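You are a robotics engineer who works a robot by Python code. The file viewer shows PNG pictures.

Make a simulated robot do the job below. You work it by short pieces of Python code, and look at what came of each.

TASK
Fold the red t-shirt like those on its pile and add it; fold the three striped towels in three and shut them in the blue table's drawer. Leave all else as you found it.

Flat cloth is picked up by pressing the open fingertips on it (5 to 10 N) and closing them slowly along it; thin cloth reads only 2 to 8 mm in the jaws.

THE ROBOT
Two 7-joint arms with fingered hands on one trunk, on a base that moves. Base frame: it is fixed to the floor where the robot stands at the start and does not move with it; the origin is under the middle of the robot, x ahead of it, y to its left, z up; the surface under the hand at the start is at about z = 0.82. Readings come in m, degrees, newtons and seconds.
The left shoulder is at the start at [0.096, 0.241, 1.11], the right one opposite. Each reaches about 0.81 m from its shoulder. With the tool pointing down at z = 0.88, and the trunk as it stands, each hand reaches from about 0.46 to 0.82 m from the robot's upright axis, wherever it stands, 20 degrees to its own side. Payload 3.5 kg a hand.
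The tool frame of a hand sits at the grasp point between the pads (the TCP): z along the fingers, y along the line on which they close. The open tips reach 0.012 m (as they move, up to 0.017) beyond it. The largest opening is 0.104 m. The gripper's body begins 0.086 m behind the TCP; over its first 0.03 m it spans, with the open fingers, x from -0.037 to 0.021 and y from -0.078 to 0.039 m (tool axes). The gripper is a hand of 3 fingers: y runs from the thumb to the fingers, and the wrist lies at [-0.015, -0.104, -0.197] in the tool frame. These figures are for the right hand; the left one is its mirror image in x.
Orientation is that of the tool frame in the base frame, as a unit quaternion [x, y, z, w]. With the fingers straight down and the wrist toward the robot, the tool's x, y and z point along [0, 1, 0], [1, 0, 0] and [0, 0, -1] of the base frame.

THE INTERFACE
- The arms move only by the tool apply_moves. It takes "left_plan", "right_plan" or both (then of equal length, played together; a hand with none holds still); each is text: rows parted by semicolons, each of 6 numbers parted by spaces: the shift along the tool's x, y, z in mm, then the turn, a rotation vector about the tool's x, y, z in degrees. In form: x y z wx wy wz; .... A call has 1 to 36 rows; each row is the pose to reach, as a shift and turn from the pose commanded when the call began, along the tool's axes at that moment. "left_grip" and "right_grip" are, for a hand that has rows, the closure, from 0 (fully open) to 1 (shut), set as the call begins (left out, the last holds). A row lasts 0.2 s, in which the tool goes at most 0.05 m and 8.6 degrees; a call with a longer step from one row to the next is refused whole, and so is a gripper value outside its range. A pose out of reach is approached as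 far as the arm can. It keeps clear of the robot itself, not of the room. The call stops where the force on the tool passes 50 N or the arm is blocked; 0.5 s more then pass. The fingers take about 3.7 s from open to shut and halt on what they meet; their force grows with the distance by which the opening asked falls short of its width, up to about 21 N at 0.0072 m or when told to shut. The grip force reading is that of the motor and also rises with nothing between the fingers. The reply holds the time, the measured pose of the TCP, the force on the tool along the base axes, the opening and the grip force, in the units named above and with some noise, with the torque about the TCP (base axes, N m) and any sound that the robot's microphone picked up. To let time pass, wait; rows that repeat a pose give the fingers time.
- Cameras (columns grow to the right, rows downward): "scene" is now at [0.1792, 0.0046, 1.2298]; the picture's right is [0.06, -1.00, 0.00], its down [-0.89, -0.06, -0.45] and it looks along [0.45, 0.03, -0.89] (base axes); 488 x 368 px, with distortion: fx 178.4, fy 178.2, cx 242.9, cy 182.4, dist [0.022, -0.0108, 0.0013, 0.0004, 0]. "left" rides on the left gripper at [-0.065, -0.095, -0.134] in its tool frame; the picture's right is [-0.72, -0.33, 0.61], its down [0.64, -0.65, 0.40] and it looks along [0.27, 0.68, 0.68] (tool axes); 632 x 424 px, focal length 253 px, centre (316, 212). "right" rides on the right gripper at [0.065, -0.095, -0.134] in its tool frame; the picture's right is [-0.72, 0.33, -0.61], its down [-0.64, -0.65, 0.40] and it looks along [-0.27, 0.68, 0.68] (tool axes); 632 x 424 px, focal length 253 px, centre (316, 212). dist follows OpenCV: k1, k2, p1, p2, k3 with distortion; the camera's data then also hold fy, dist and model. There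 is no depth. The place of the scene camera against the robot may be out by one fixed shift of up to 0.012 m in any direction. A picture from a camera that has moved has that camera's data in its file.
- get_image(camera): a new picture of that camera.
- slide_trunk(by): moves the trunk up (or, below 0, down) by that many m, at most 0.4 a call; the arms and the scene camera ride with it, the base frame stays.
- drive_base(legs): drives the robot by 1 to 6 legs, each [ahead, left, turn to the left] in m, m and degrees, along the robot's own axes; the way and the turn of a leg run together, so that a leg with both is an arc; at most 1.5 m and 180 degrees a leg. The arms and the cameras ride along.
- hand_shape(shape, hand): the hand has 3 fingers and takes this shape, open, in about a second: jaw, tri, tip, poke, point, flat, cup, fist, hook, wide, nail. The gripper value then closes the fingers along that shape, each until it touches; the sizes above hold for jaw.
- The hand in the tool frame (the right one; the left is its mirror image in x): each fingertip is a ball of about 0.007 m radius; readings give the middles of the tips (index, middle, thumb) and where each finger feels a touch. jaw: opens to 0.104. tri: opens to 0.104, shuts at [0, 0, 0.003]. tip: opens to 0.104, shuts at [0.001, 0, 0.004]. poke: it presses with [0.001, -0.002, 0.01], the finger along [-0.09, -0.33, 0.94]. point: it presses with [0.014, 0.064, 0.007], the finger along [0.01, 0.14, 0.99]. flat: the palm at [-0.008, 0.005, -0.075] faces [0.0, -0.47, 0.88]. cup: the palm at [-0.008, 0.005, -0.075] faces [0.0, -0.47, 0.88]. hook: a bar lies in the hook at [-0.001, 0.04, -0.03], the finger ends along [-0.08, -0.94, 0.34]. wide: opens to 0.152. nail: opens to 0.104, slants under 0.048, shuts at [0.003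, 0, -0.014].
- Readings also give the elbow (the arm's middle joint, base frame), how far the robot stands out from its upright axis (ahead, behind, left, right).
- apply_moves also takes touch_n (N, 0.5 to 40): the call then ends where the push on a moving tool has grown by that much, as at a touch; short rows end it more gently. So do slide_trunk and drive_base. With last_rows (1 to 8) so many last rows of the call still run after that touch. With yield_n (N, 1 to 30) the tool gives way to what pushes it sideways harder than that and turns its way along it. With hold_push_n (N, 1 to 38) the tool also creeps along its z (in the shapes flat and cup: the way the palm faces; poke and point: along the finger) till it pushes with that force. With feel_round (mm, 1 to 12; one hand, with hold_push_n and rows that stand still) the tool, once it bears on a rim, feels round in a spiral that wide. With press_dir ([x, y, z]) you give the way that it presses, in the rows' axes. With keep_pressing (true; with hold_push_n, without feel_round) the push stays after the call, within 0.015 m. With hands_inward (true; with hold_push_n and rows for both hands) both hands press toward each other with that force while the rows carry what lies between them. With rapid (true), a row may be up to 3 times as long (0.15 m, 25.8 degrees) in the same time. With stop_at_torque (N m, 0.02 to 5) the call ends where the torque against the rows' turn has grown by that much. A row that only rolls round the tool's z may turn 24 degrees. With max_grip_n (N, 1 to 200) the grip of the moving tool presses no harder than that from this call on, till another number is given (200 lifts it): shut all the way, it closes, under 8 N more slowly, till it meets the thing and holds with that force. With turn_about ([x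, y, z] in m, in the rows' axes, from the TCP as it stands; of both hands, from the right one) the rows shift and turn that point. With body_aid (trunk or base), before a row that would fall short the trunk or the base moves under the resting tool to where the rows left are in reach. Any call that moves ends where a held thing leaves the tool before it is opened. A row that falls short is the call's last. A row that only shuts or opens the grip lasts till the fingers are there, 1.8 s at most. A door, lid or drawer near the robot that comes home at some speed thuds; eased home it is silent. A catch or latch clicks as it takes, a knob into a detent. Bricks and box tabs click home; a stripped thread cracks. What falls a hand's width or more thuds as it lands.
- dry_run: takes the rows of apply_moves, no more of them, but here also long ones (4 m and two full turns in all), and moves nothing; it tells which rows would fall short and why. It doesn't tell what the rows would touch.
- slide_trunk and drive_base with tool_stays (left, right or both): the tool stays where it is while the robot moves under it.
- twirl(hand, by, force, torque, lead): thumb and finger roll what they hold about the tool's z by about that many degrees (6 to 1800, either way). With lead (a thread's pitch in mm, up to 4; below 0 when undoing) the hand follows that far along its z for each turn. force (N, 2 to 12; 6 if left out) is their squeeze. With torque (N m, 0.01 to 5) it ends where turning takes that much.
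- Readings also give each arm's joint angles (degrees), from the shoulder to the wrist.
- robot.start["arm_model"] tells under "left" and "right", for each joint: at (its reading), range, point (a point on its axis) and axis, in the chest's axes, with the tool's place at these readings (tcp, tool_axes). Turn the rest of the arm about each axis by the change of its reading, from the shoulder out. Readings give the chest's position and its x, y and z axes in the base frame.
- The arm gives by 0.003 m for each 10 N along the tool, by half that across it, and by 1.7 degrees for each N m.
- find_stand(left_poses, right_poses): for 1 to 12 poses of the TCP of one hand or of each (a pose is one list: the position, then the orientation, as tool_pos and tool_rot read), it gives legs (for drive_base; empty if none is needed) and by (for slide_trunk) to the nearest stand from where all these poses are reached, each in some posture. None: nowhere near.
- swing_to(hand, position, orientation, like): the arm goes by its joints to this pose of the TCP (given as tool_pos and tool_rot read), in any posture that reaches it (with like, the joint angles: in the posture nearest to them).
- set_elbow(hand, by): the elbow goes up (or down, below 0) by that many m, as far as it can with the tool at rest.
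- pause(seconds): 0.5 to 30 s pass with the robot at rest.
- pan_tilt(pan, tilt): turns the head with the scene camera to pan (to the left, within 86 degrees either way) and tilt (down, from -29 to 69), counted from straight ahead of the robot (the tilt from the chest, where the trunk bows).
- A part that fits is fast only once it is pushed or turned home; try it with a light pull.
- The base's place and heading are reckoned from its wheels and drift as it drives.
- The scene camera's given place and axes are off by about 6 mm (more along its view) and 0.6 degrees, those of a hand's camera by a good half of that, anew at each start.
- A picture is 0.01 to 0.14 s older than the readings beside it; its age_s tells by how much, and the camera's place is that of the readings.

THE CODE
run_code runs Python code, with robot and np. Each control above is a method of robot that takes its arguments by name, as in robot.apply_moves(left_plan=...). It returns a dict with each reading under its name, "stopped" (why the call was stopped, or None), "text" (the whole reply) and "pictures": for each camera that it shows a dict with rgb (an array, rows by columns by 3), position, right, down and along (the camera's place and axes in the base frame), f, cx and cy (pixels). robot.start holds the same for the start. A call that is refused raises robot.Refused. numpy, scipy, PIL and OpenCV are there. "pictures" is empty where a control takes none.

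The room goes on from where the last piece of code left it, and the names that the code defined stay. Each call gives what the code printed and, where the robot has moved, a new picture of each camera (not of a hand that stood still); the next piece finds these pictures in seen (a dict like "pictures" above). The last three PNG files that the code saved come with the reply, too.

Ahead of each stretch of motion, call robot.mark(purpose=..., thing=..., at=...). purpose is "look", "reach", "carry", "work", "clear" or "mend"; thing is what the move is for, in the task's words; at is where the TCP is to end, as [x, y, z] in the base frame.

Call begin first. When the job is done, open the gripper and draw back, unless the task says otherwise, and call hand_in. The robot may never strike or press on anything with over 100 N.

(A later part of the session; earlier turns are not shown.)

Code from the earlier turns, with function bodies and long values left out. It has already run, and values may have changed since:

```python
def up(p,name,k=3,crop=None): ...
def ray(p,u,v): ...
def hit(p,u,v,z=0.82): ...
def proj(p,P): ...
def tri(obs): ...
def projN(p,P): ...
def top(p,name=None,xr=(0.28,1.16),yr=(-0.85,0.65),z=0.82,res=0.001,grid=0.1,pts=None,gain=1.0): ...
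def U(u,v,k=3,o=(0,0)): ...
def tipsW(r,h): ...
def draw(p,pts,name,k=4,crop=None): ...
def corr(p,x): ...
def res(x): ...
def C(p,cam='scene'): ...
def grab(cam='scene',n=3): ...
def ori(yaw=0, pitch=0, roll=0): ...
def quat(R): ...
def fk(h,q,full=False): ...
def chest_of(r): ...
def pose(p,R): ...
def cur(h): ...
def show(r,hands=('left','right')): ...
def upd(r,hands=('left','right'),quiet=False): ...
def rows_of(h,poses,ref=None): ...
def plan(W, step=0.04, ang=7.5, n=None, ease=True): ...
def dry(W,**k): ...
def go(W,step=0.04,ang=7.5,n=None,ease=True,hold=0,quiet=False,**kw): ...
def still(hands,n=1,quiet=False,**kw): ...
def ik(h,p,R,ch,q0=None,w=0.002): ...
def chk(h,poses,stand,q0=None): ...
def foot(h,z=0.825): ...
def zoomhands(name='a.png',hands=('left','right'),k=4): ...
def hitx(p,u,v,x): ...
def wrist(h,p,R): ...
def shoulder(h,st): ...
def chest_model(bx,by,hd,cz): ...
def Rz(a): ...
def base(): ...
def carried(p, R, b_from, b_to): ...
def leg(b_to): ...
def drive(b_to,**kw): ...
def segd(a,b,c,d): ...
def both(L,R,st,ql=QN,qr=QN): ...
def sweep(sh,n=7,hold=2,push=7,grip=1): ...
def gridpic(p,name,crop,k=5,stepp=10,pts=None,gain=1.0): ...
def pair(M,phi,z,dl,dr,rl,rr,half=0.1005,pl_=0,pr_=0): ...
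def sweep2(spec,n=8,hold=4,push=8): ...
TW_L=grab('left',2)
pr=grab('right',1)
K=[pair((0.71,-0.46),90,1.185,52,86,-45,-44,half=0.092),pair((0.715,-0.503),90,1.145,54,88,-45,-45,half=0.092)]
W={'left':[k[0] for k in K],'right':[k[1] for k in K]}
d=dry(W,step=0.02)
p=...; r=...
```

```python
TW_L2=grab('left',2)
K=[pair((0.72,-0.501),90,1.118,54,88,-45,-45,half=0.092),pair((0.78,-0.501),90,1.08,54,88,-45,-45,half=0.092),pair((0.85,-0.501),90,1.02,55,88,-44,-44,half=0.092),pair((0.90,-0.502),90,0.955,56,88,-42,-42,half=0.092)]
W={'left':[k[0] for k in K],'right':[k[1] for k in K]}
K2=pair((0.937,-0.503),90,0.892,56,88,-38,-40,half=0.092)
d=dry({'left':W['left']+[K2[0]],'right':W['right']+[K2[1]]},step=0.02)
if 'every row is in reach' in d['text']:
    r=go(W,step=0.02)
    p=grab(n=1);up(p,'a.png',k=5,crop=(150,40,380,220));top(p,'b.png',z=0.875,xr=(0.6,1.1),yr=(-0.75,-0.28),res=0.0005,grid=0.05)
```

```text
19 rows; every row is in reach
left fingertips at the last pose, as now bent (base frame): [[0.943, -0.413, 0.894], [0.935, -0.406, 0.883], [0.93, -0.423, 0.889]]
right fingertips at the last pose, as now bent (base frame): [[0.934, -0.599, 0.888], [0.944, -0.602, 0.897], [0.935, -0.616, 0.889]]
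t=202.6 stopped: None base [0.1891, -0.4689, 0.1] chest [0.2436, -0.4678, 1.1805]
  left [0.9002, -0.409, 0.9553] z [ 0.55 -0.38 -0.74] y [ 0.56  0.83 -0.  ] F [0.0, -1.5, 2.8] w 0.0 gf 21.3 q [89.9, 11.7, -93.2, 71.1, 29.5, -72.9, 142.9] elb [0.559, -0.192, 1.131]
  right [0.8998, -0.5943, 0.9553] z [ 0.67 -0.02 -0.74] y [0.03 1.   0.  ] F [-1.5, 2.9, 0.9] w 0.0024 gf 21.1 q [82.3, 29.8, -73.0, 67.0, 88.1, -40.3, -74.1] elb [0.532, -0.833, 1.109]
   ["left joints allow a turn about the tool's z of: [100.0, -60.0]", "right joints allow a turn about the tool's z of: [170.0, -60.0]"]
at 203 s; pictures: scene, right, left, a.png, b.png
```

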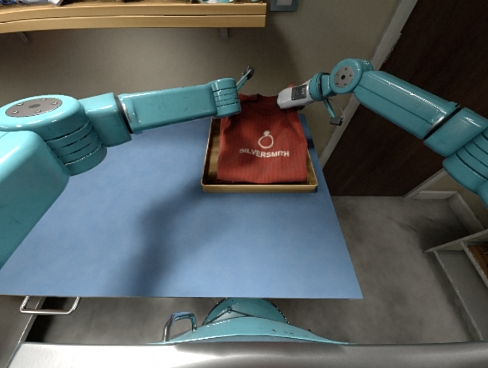

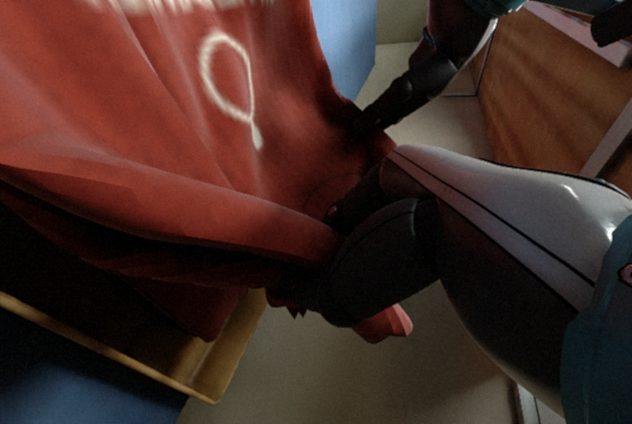

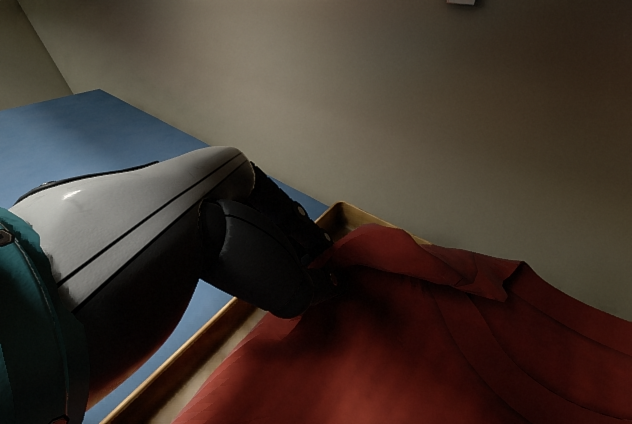

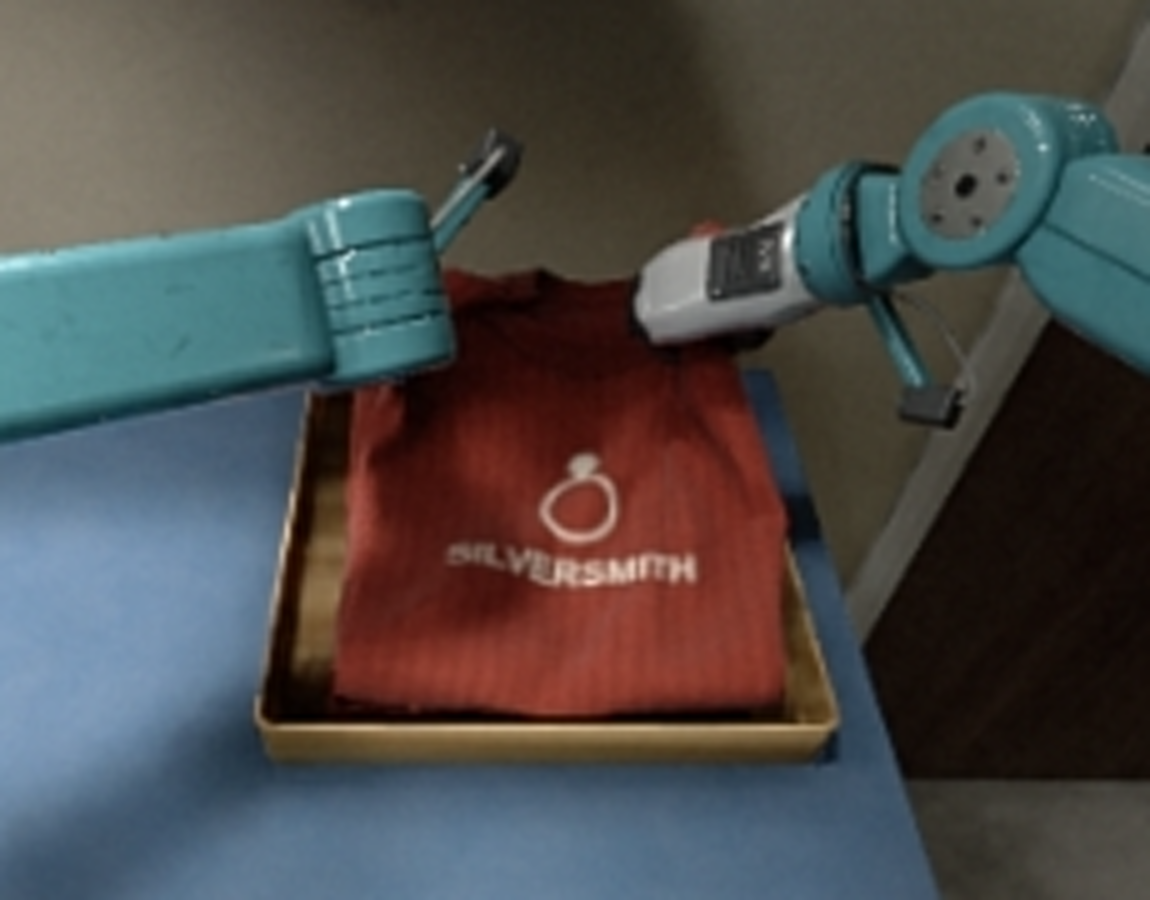

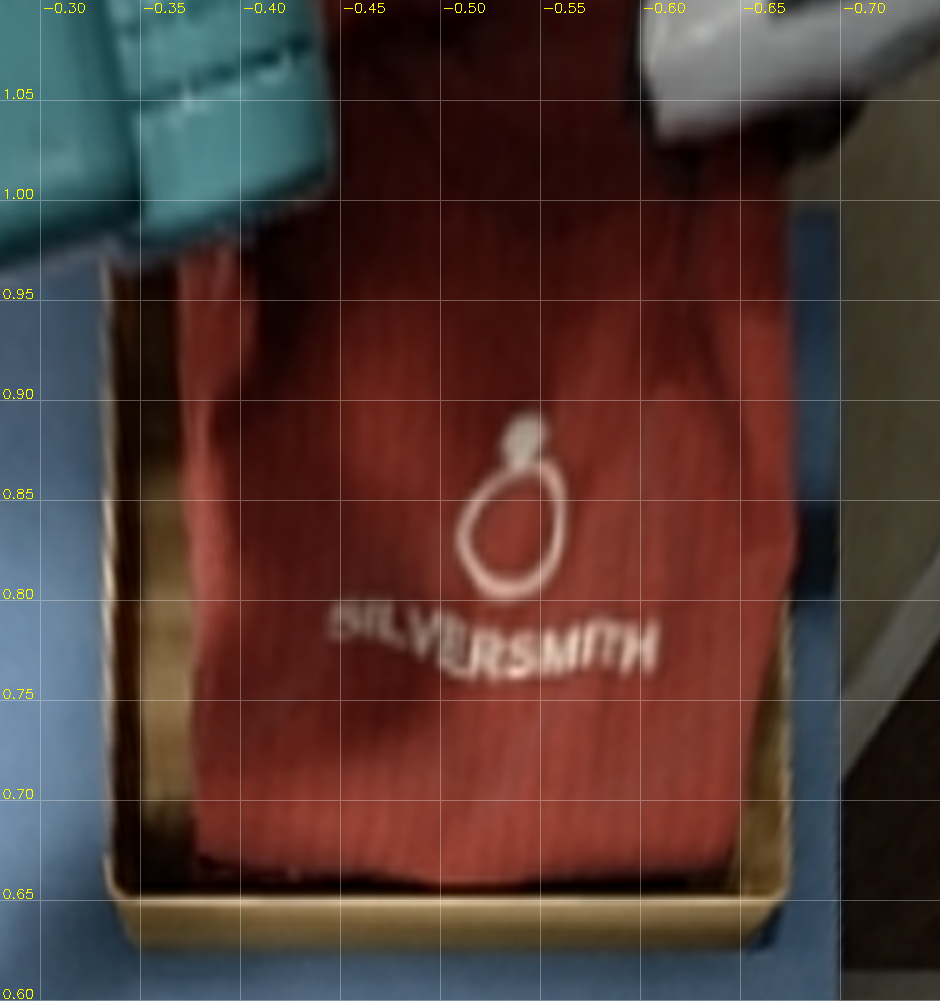

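```python
K=[pair((0.932,-0.498),90,0.92,60,88,-38,-40,half=0.092),pair((0.934,-0.497),90,0.886,64,88,-35,-38,half=0.092)]
W={'left':[k[0] for k in K],'right':[k[1] for k in K]}
d=dry(W,step=0.014)
if 'every row is in reach' in d['text']:
    r=go(W,step=0.014)
    robot.mark(purpose='clear',thing='red t-shirt on its pile',at=[0.88,-0.38,0.98])
    # open so that the inner pads stay and the outer pads swing out
    a,b=pair((0.934,-0.497),90,0.888,64,88,-35,-38,half=0.110)
    r=go({'left':[a],'right':[b]},n=8,left_grip=0.5,right_grip=0.5)
    K=[pair((0.93,-0.497),90,0.93,62,85,-35,-38,half=0.115),pair((0.87,-0.497),90,0.99,45,70,-30,-32,half=0.15)]
    r=go({'left':[k[0] for k in K],'right':[k[1] for k in K]},step=0.025)
    p=grab(n=2);up(p,'a.png',k=6,crop=(160,70,360,210));top(p,'b.png',z=0.88,xr=(0.6,1.1),yr=(-0.75,-0.28),res=0.0005,grid=0.05,gain=1.4)
```

```text
7 rows; every row is in reach
left fingertips at the last pose, as now bent (base frame): [[0.94, -0.407, 0.887], [0.931, -0.401, 0.877], [0.928, -0.419, 0.883]]
right fingertips at the last pose, as now bent (base frame): [[0.931, -0.593, 0.881], [0.942, -0.596, 0.891], [0.932, -0.61, 0.883]]
t=204.6 stopped: None base [0.1891, -0.469, 0.1] chest [0.2432, -0.468, 1.1806]
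  left [0.9338, -0.404, 0.887] z [ 0.52 -0.24 -0.82] y [0.44 0.9  0.01] F [0.1, -1.5, 3.6] w 0.0 gf 21.2 q [84.0, -7.5, -92.2, 31.3, 31.8, -64.3, 133.3] elb [0.548, -0.293, 1.102]
  right [0.934, -0.5892, 0.8869] z [ 0.62 -0.02 -0.79] y [ 0.04  1.   -0.  ] F [-1.7, 2.8, 4.2] w 0.0024 gf 21.4 q [79.0, 13.6, -65.7, 34.6, 98.0, -43.7, -99.1] elb [0.551, -0.752, 1.089]
   ["left joints allow a turn about the tool's z of: [130.0, 0.0]", "right joints allow a turn about the tool's z of: [20.0, -10.0]"]
t=206.9 stopped: None base [0.1891, -0.469, 0.1] chest [0.2434, -0.4678, 1.1813]
  left [0.9348, -0.3867, 0.8871] z [ 0.51 -0.25 -0.82] y [ 0.44  0.9  -0.  ] F [0.0, -0.9, 2.0] w 0.0516 gf 0.0 q [84.9, -3.5, -94.5, 36.1, 34.4, -64.6, 134.3] elb [0.552, -0.273, 1.106]
  right [0.9338, -0.6069, 0.8869] z [ 0.61 -0.02 -0.79] y [ 0.03  1.   -0.  ] F [-1.2, 2.7, 1.3] w 0.0421 gf 2.6 q [78.5, 15.5, -64.5, 35.1, 98.5, -44.8, -100.8] elb [0.549, -0.762, 1.088]
   ["left joints allow a turn about the tool's z of: [130.0, -10.0]", "right joints allow a turn about the tool's z of: [20.0, -10.0]"]
t=209.2 stopped: None base [0.1891, -0.4689, 0.1] chest [0.2435, -0.4678, 1.1811]
  left [0.8694, -0.3468, 0.9897] z [ 0.36 -0.36 -0.86] y [ 0.71  0.71 -0.  ] F [0.1, -0.5, 2.3] w 0.0516 gf 0.0 q [96.0, 25.8, -91.2, 84.3, 43.0, -73.5, 121.4] elb [0.545, -0.12, 1.165]
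  right [0.8701, -0.6472, 0.9903] z [ 0.5  -0.18 -0.85] y [ 0.34  0.94 -0.  ] F [-0.8, 2.0, 0.2] w 0.0505 gf 0.1 q [90.3, 38.3, -78.9, 79.3, 76.9, -47.6, -38.5] elb [0.518, -0.872, 1.147]
   ["left joints allow a turn about the tool's z of: [140.0, -70.0]", "right joints allow a turn about the tool's z of: [190.0, -60.0]"]
at 209 s; pictures: scene, right, left, a.png, b.png
```

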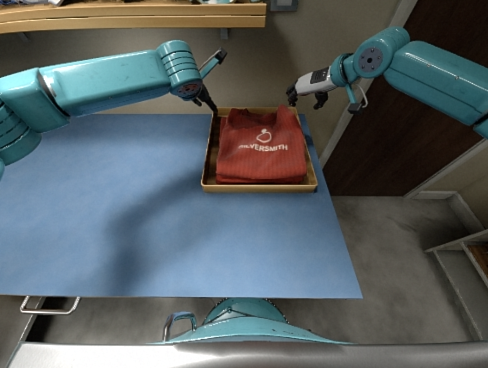

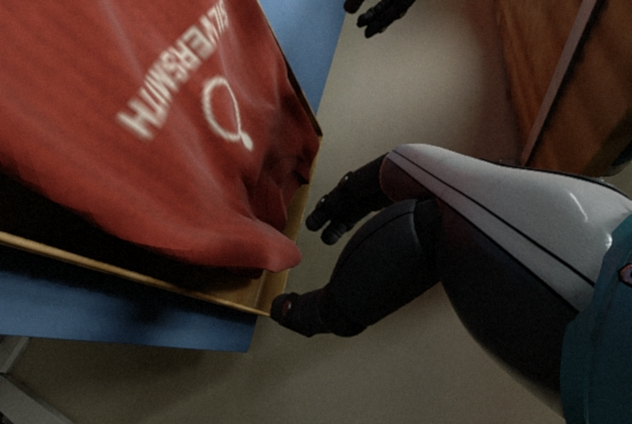

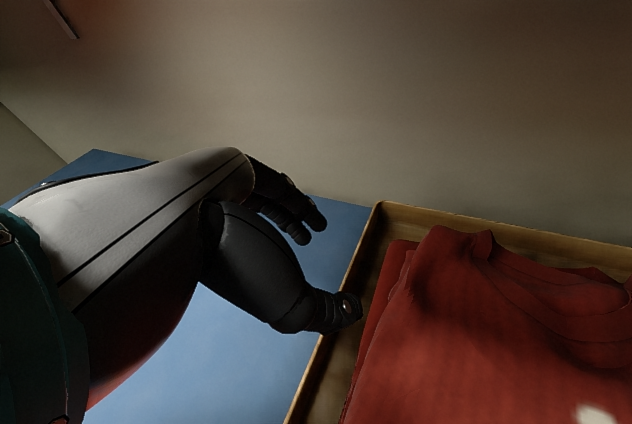

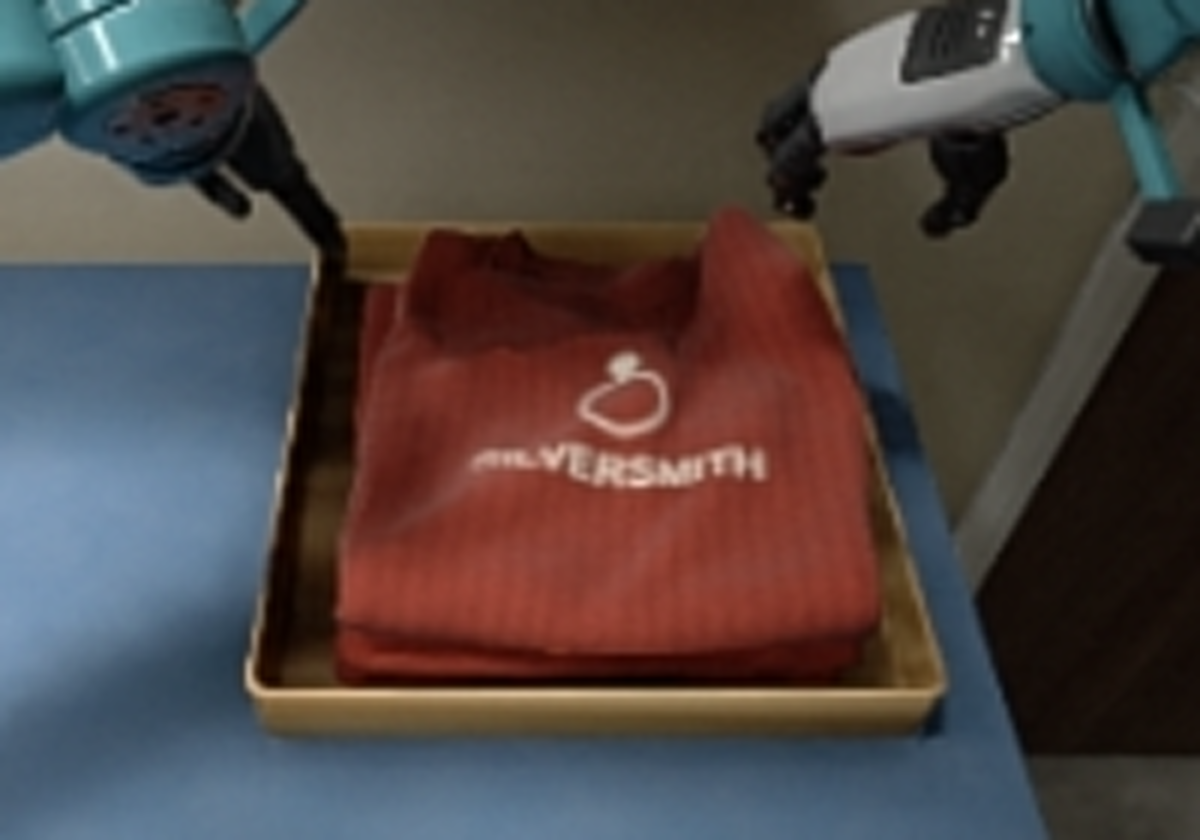

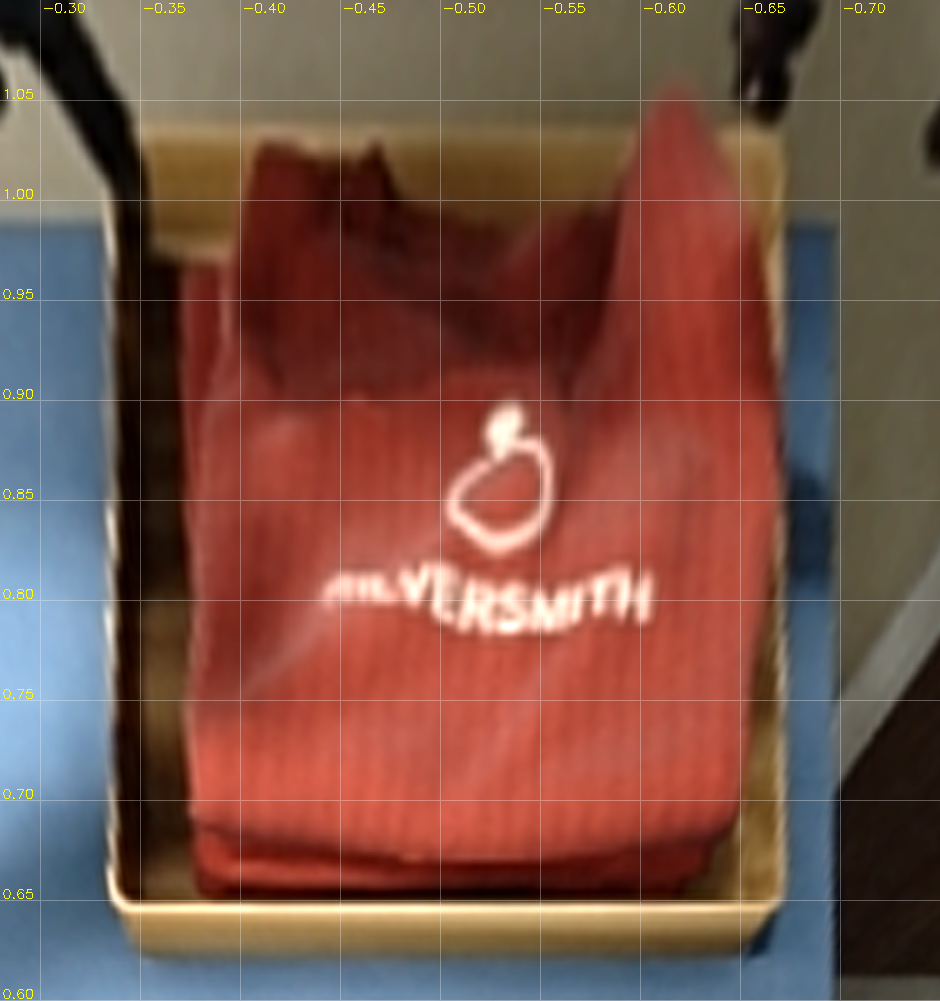

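```python
pr=grab('right',4);pl=grab('left',4)
print(tri([(p,*U(732,205,6,(160,70))),(pr,303,257)]))
print(tri([(p,*U(435,230,6,(160,70))),(pl,435,225)]),tri([(p,*U(519,232,6,(160,70))),(pl,489,229)]))
gridpic(pr,'a.png',(0,60,380,340),k=4,gain=3);gridpic(pl,'b.png',(330,180,632,424),k=4,gain=3);None
```

```text
(array([ 0.995 , -0.604 ,  0.9159]), [array([-0. ,  0.3]), array([0.8, 0.3])])
(array([ 1.0088, -0.4126,  0.8915]), [array([-0.3,  0.1]), array([ 1.1, -0. ])]) (array([ 1.0366, -0.4698,  0.8726]), [array([ 0., -0.]), array([-0.1,  0. ])])
at 209 s; pictures: a.png, b.png
```

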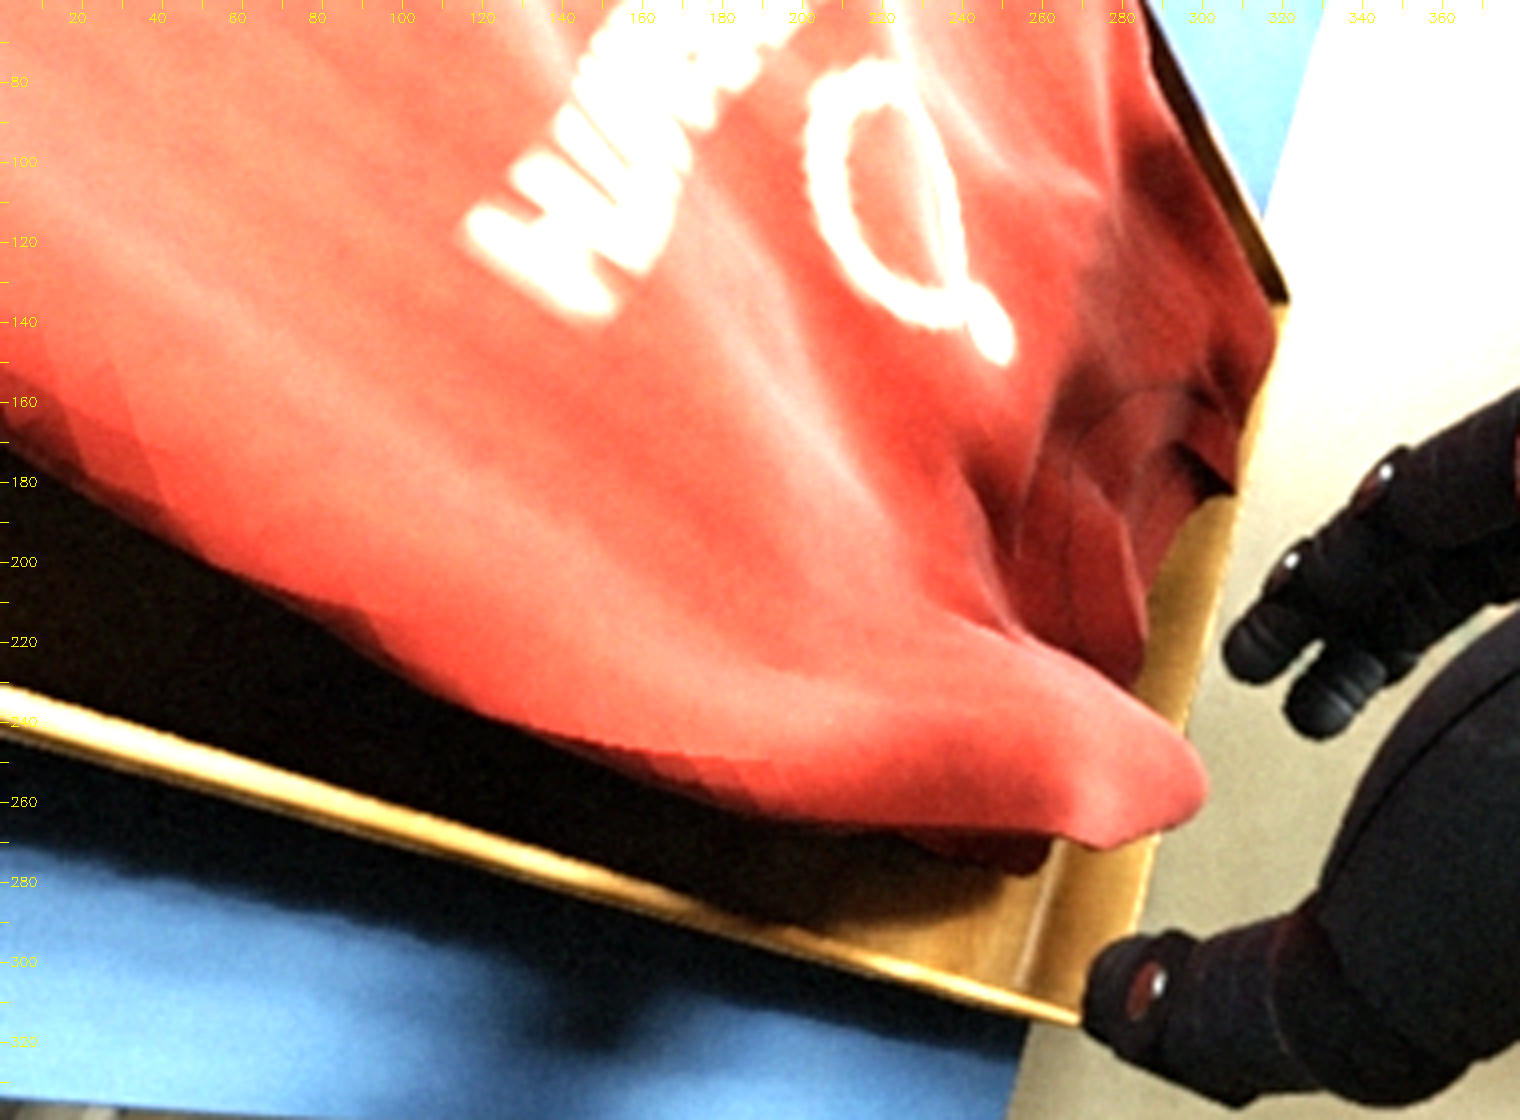

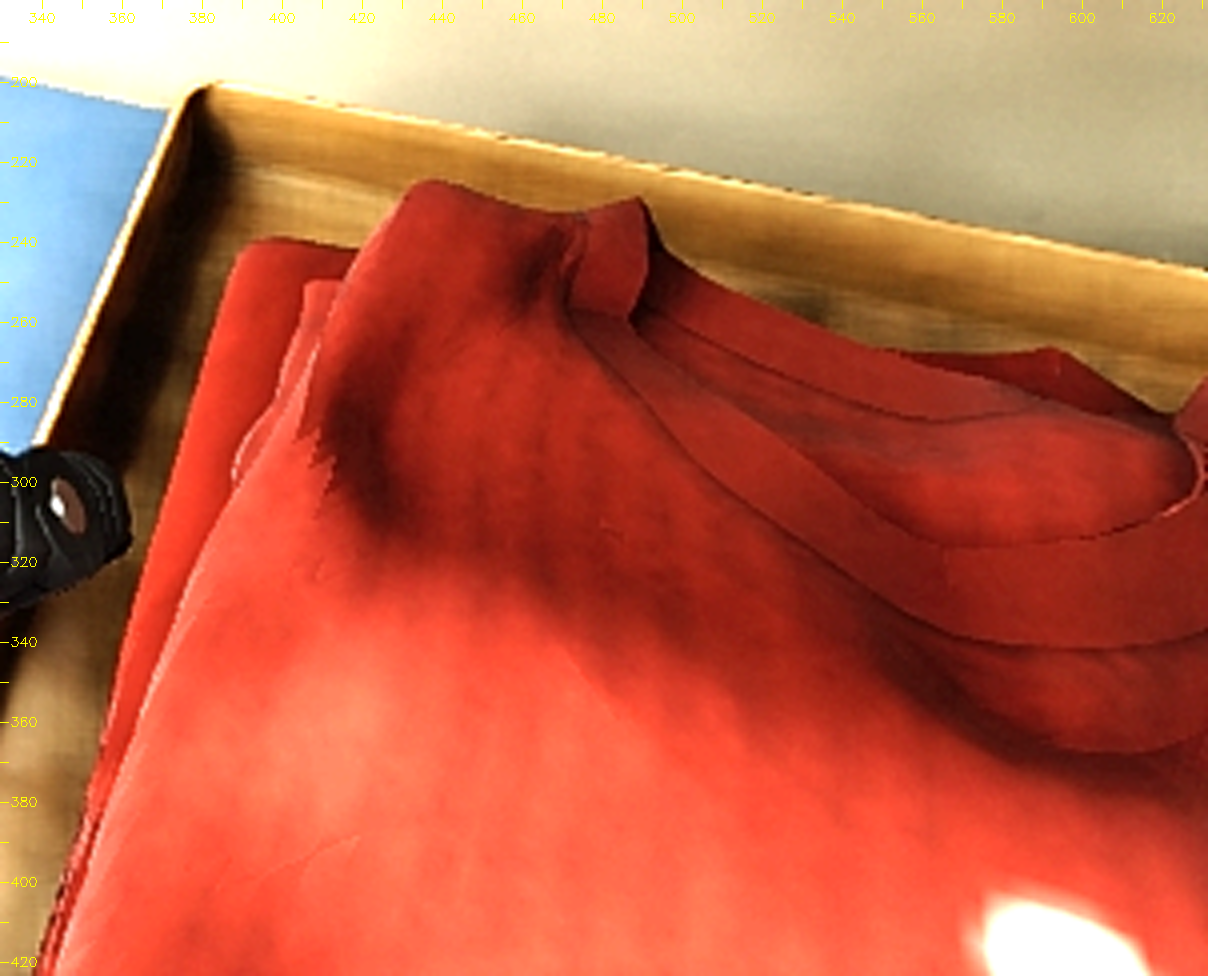

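```python
robot.mark(purpose='work',thing='red t-shirt: smooth its shoulders on the pile',at=[0.968,-0.635,0.884])
RL=ori(-22,26);RR=ori(22,26)
W={'left':[([0.92,-0.42,0.965],ori(0,20,-8)),([0.958,-0.455,0.915],RL),([0.962,-0.452,0.887],RL),([0.964,-0.42,0.884],RL),([0.964,-0.385,0.882],RL),([0.955,-0.378,0.91],RL),([0.88,-0.34,0.98],ori(-15,22))],
   'right':[([0.92,-0.59,0.965],ori(35,20,-8)),([0.962,-0.553,0.915],RR),([0.968,-0.556,0.887],RR),([0.97,-0.595,0.885],RR),([0.97,-0.635,0.883],RR),([0.96,-0.642,0.91],RR),([0.88,-0.67,0.98],ori(15,22))]}
d=dry(W,step=0.02)
if 'every row is in reach' in d['text']:
    r=go(W,step=0.02,left_grip=0.9,right_grip=0.9)
    p=grab(n=2);up(p,'a.png',k=6,crop=(160,70,360,210))
    pr=grab('right',3);pl=grab('left',3);gridpic(pr,'b.png',(0,60,380,400),k=3,gain=2.2);gridpic(pl,'c.png',(280,60,632,424),k=3,gain=2.2)
```

```text
24 rows; every row is in reach
left fingertips at the last pose, as now bent (base frame): [[0.91, -0.354, 0.989], [0.914, -0.338, 0.989], [0.851, -0.332, 0.965]]
right fingertips at the last pose, as now bent (base frame): [[0.91, -0.655, 0.989], [0.914, -0.672, 0.989], [0.851, -0.677, 0.965]]
t=214.5 stopped: None base [0.1891, -0.469, 0.1] chest [0.2437, -0.4678, 1.1805]
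  left [0.8807, -0.3395, 0.9804] z [ 0.36 -0.1  -0.93] y [ 0.89 -0.24  0.38] F [0.2, -0.3, 1.0] w 0.0095 gf 0.1 q [94.3, 34.0, -93.7, 86.0, 37.3, -42.3, 62.0] elb [0.526, -0.081, 1.156]
  right [0.88, -0.6698, 0.9804] z [ 0.36  0.1  -0.93] y [0.9  0.24 0.37] F [-0.8, 0.8, 0.4] w 0.0097 gf 0.1 q [77.6, 42.9, -68.5, 87.9, 41.6, -45.0, 39.1] elb [0.493, -0.893, 1.102]
   ["left joints allow a turn about the tool's z of: [20.0, -110.0]", "right joints allow a turn about the tool's z of: [120.0, -20.0]"]
at 215 s; pictures: scene, right, left, a.png, b.png, c.png
```

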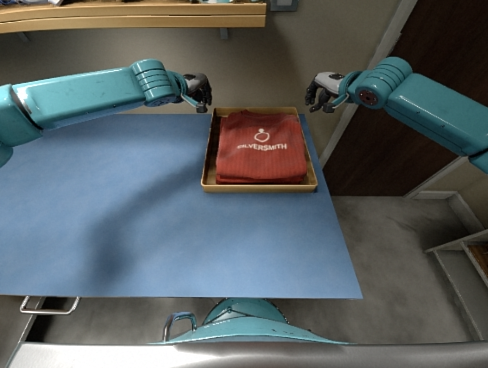

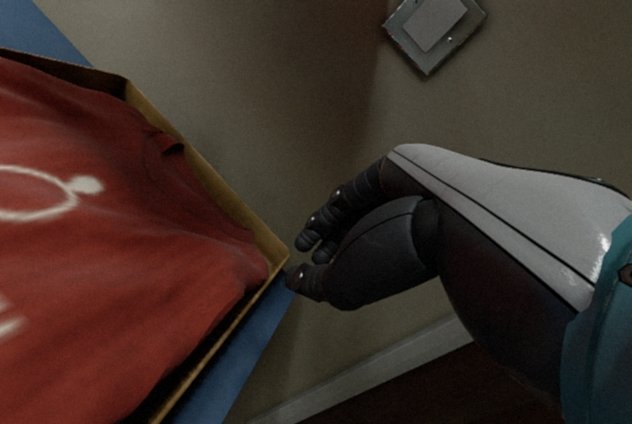

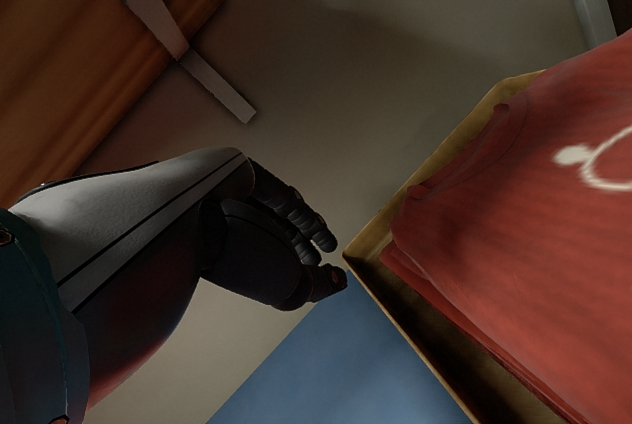

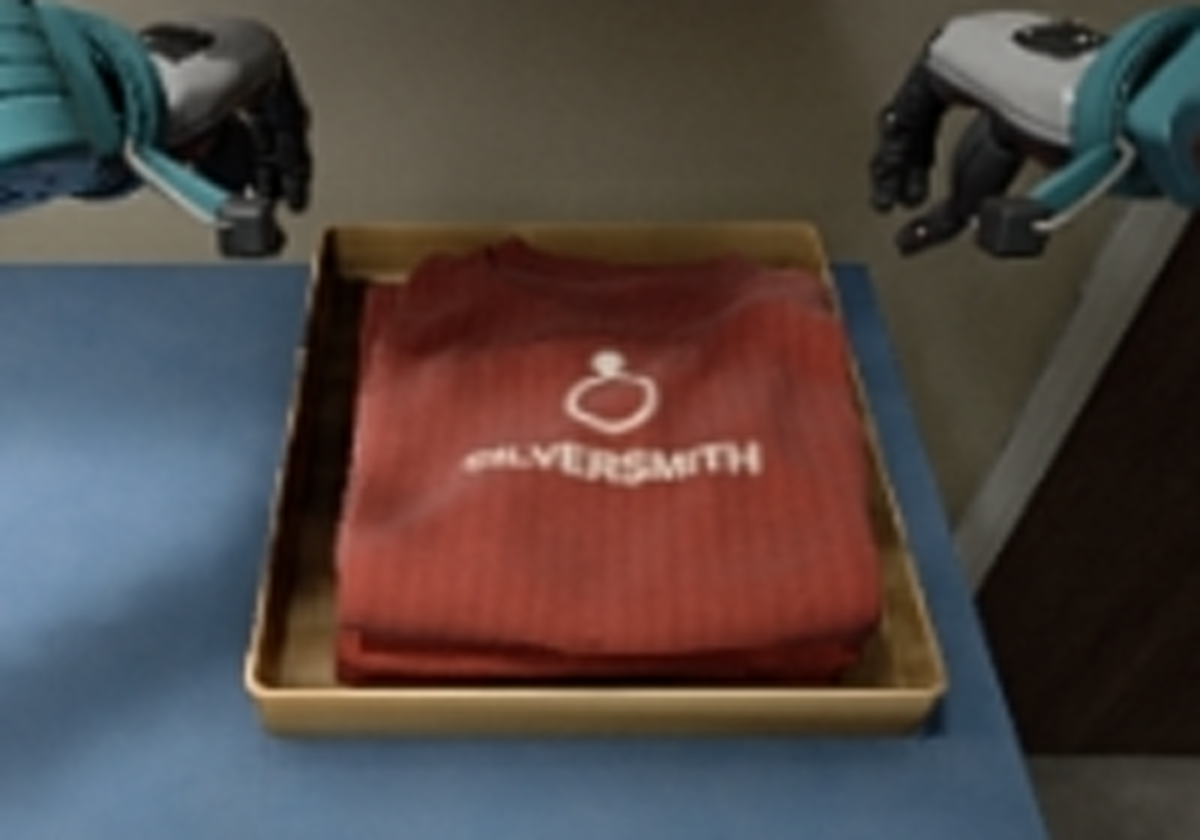

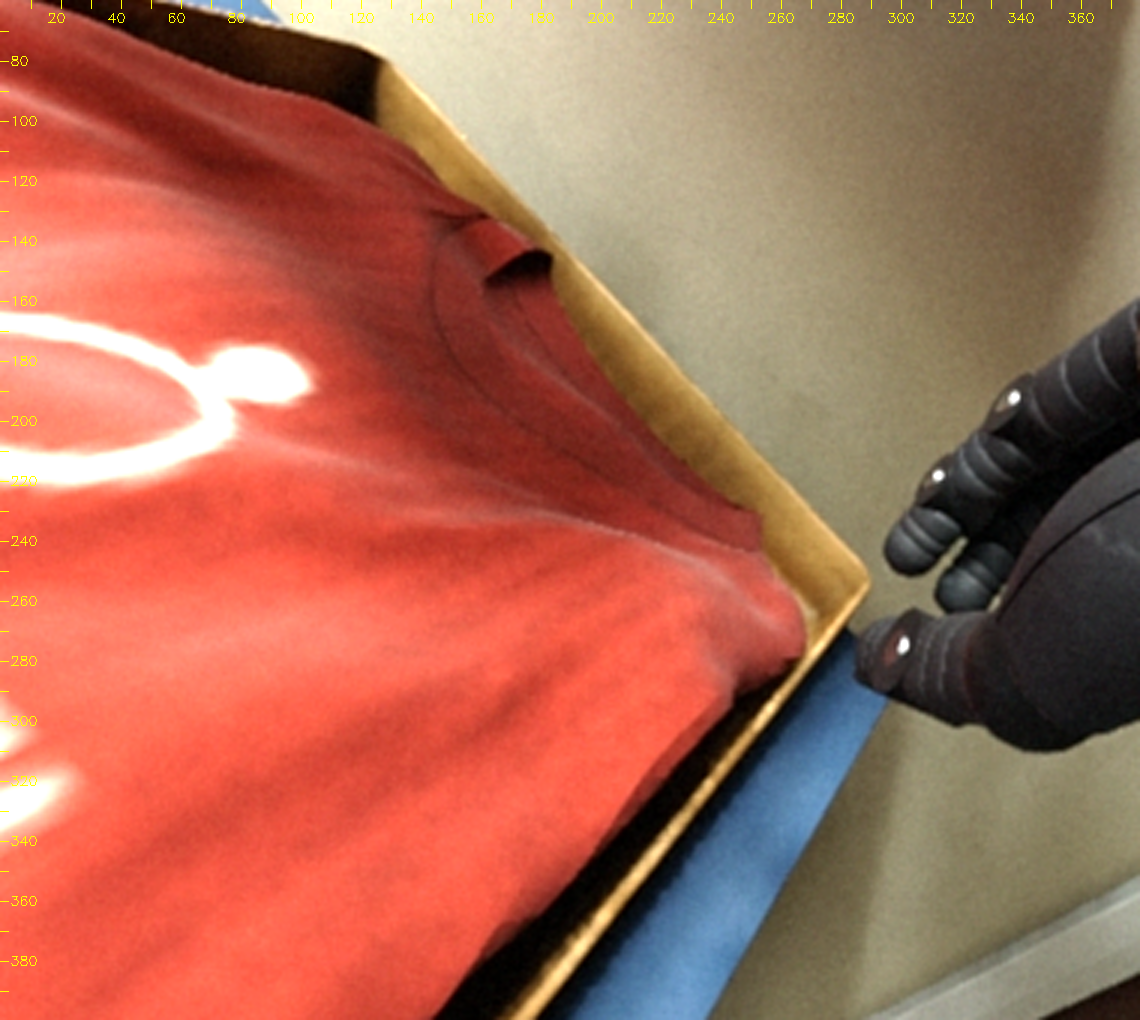

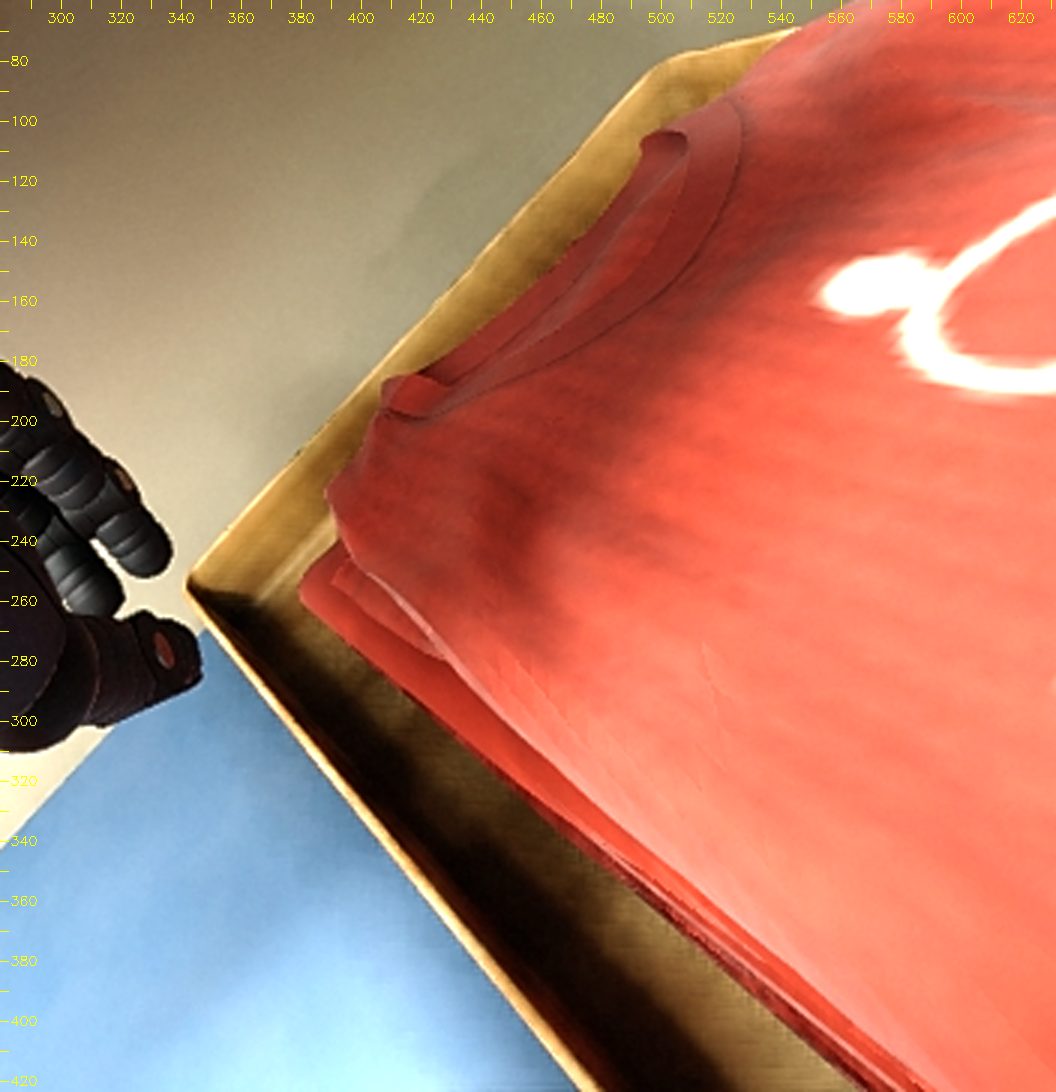

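```python
robot.mark(purpose='reach',thing='teal striped towel on the shelf',at=[0.9,-0.45,1.27])
W={'left':[([0.74,-0.25,1.0],ori(-15,25)),([0.66,-0.17,1.06],ori(-15,30))],'right':[([0.74,-0.68,1.0],ori(15,25)),([0.67,-0.68,1.07],ori(20,35))]}
d=dry(W)
r=go(W,left_grip=0.4,right_grip=0.4,quiet=True)
upd(robot.pan_tilt(pan=15,tilt=28),quiet=True)
r=upd(robot.slide_trunk(by=0.22))
p=grab(n=6);TS1=p;up(p,'a.png',k=6,crop=(110,110,360,220))
TR1=grab('right');TL1=grab('left')
```

```text
9 rows; right hand would fall short: row 9 (row 9: joint 4 at its end (1 is at the shoulder); short by 0.007 m and 1.0 degrees; the last pose is in reach with the trunk moved by 0.05 m; with body_aid the robot looks for a place from which the rows are in reach)
left fingertips at the last pose, as now bent (base frame): [[0.671, -0.178, 1.062], [0.675, -0.162, 1.062], [0.651, -0.167, 1.051]]
right fingertips at the last pose, as now bent (base frame): [[0.679, -0.67, 1.073], [0.685, -0.686, 1.073], [0.662, -0.683, 1.06]]
t=221.5 stopped: None base [0.1891, -0.469, 0.1] chest [0.199, -0.4681, 1.4012]
  left [0.6606, -0.1697, 1.2787] z [ 0.48 -0.13 -0.87] y [ 0.84 -0.23  0.5 ] F [-0.3, -1.0, 1.3] w 0.0635 gf 0.0 q [57.2, 85.1, -55.0, 131.4, 41.5, -38.8, 52.5] elb [0.266, 0.071, 1.387]
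  right [0.6752, -0.6806, 1.2828] z [ 0.53  0.19 -0.82] y [0.78 0.28 0.57] F [-1.2, 1.4, 0.8] w 0.0635 gf 0.0 q [41.0, 65.0, -35.8, 134.3, 32.0, -52.6, 48.8] elb [0.33, -0.974, 1.306]
at 222 s; pictures: scene, right, left, a.png
```

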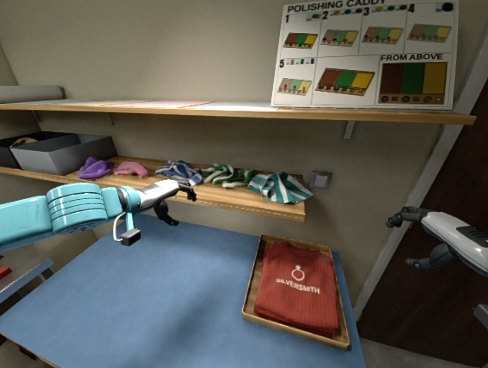

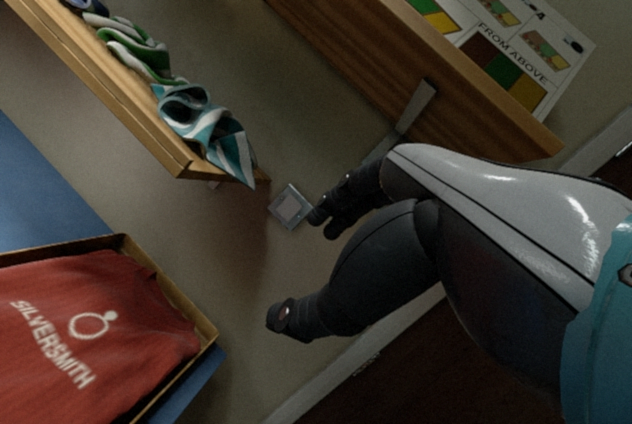

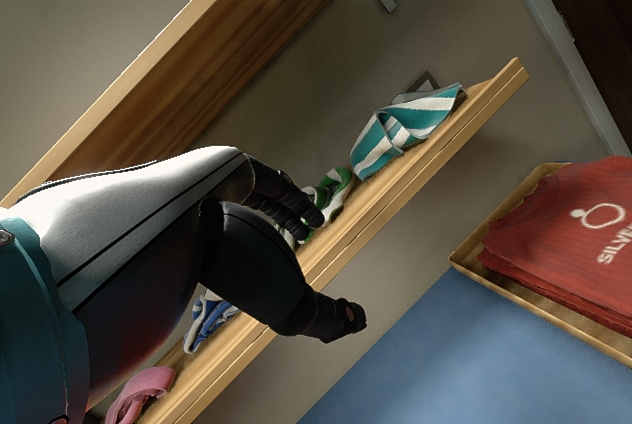

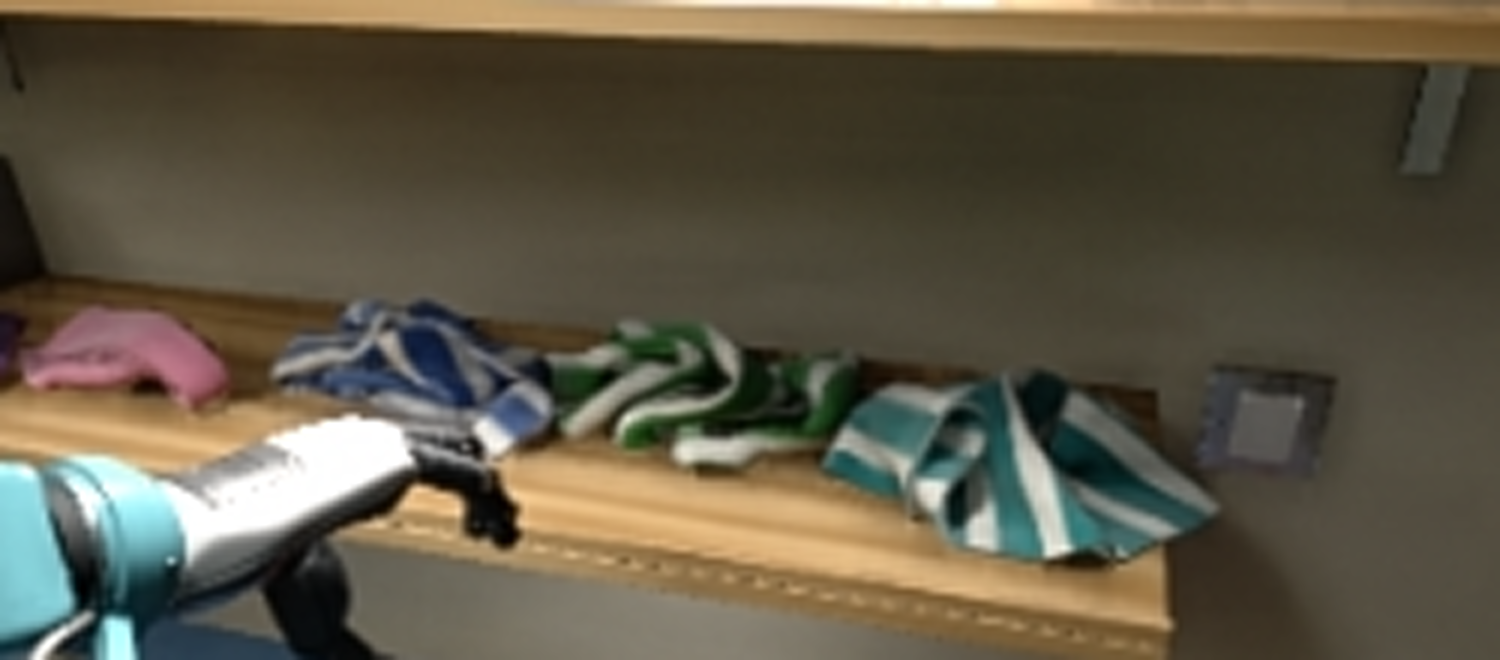

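```python
print('teal corner',tri([(TS1,*U(1221,511,6,(110,110))),(TR1,254,189),(TW_L2,584,119)]))
print('shelf corner',tri([(TS1,*U(1172,627,6,(110,110))),(TR1,191,160),(TW_L2,558,149),(TL1,517,57)]))
gridpic(TR1,'a.png',(130,50,290,210),k=7,gain=1.8);gridpic(TW_L2,'b.png',(320,0,610,160),k=5,gain=1.3);gridpic(TL1,'c.png',(330,50,540,200),k=7,gain=1.3);None
```

```text
teal corner (array([ 0.9481, -0.5341,  1.2116]), [array([-0.3, -0. ]), array([0.2, 0. ]), array([1.3, 0.3])])
shelf corner (array([ 0.7986, -0.498 ,  1.227 ]), [array([-0.3, -0.3]), array([ 1.5, -1.2]), array([-0.8,  4. ]), array([0.8, 0.1])])
at 222 s; pictures: a.png, b.png, c.png
```

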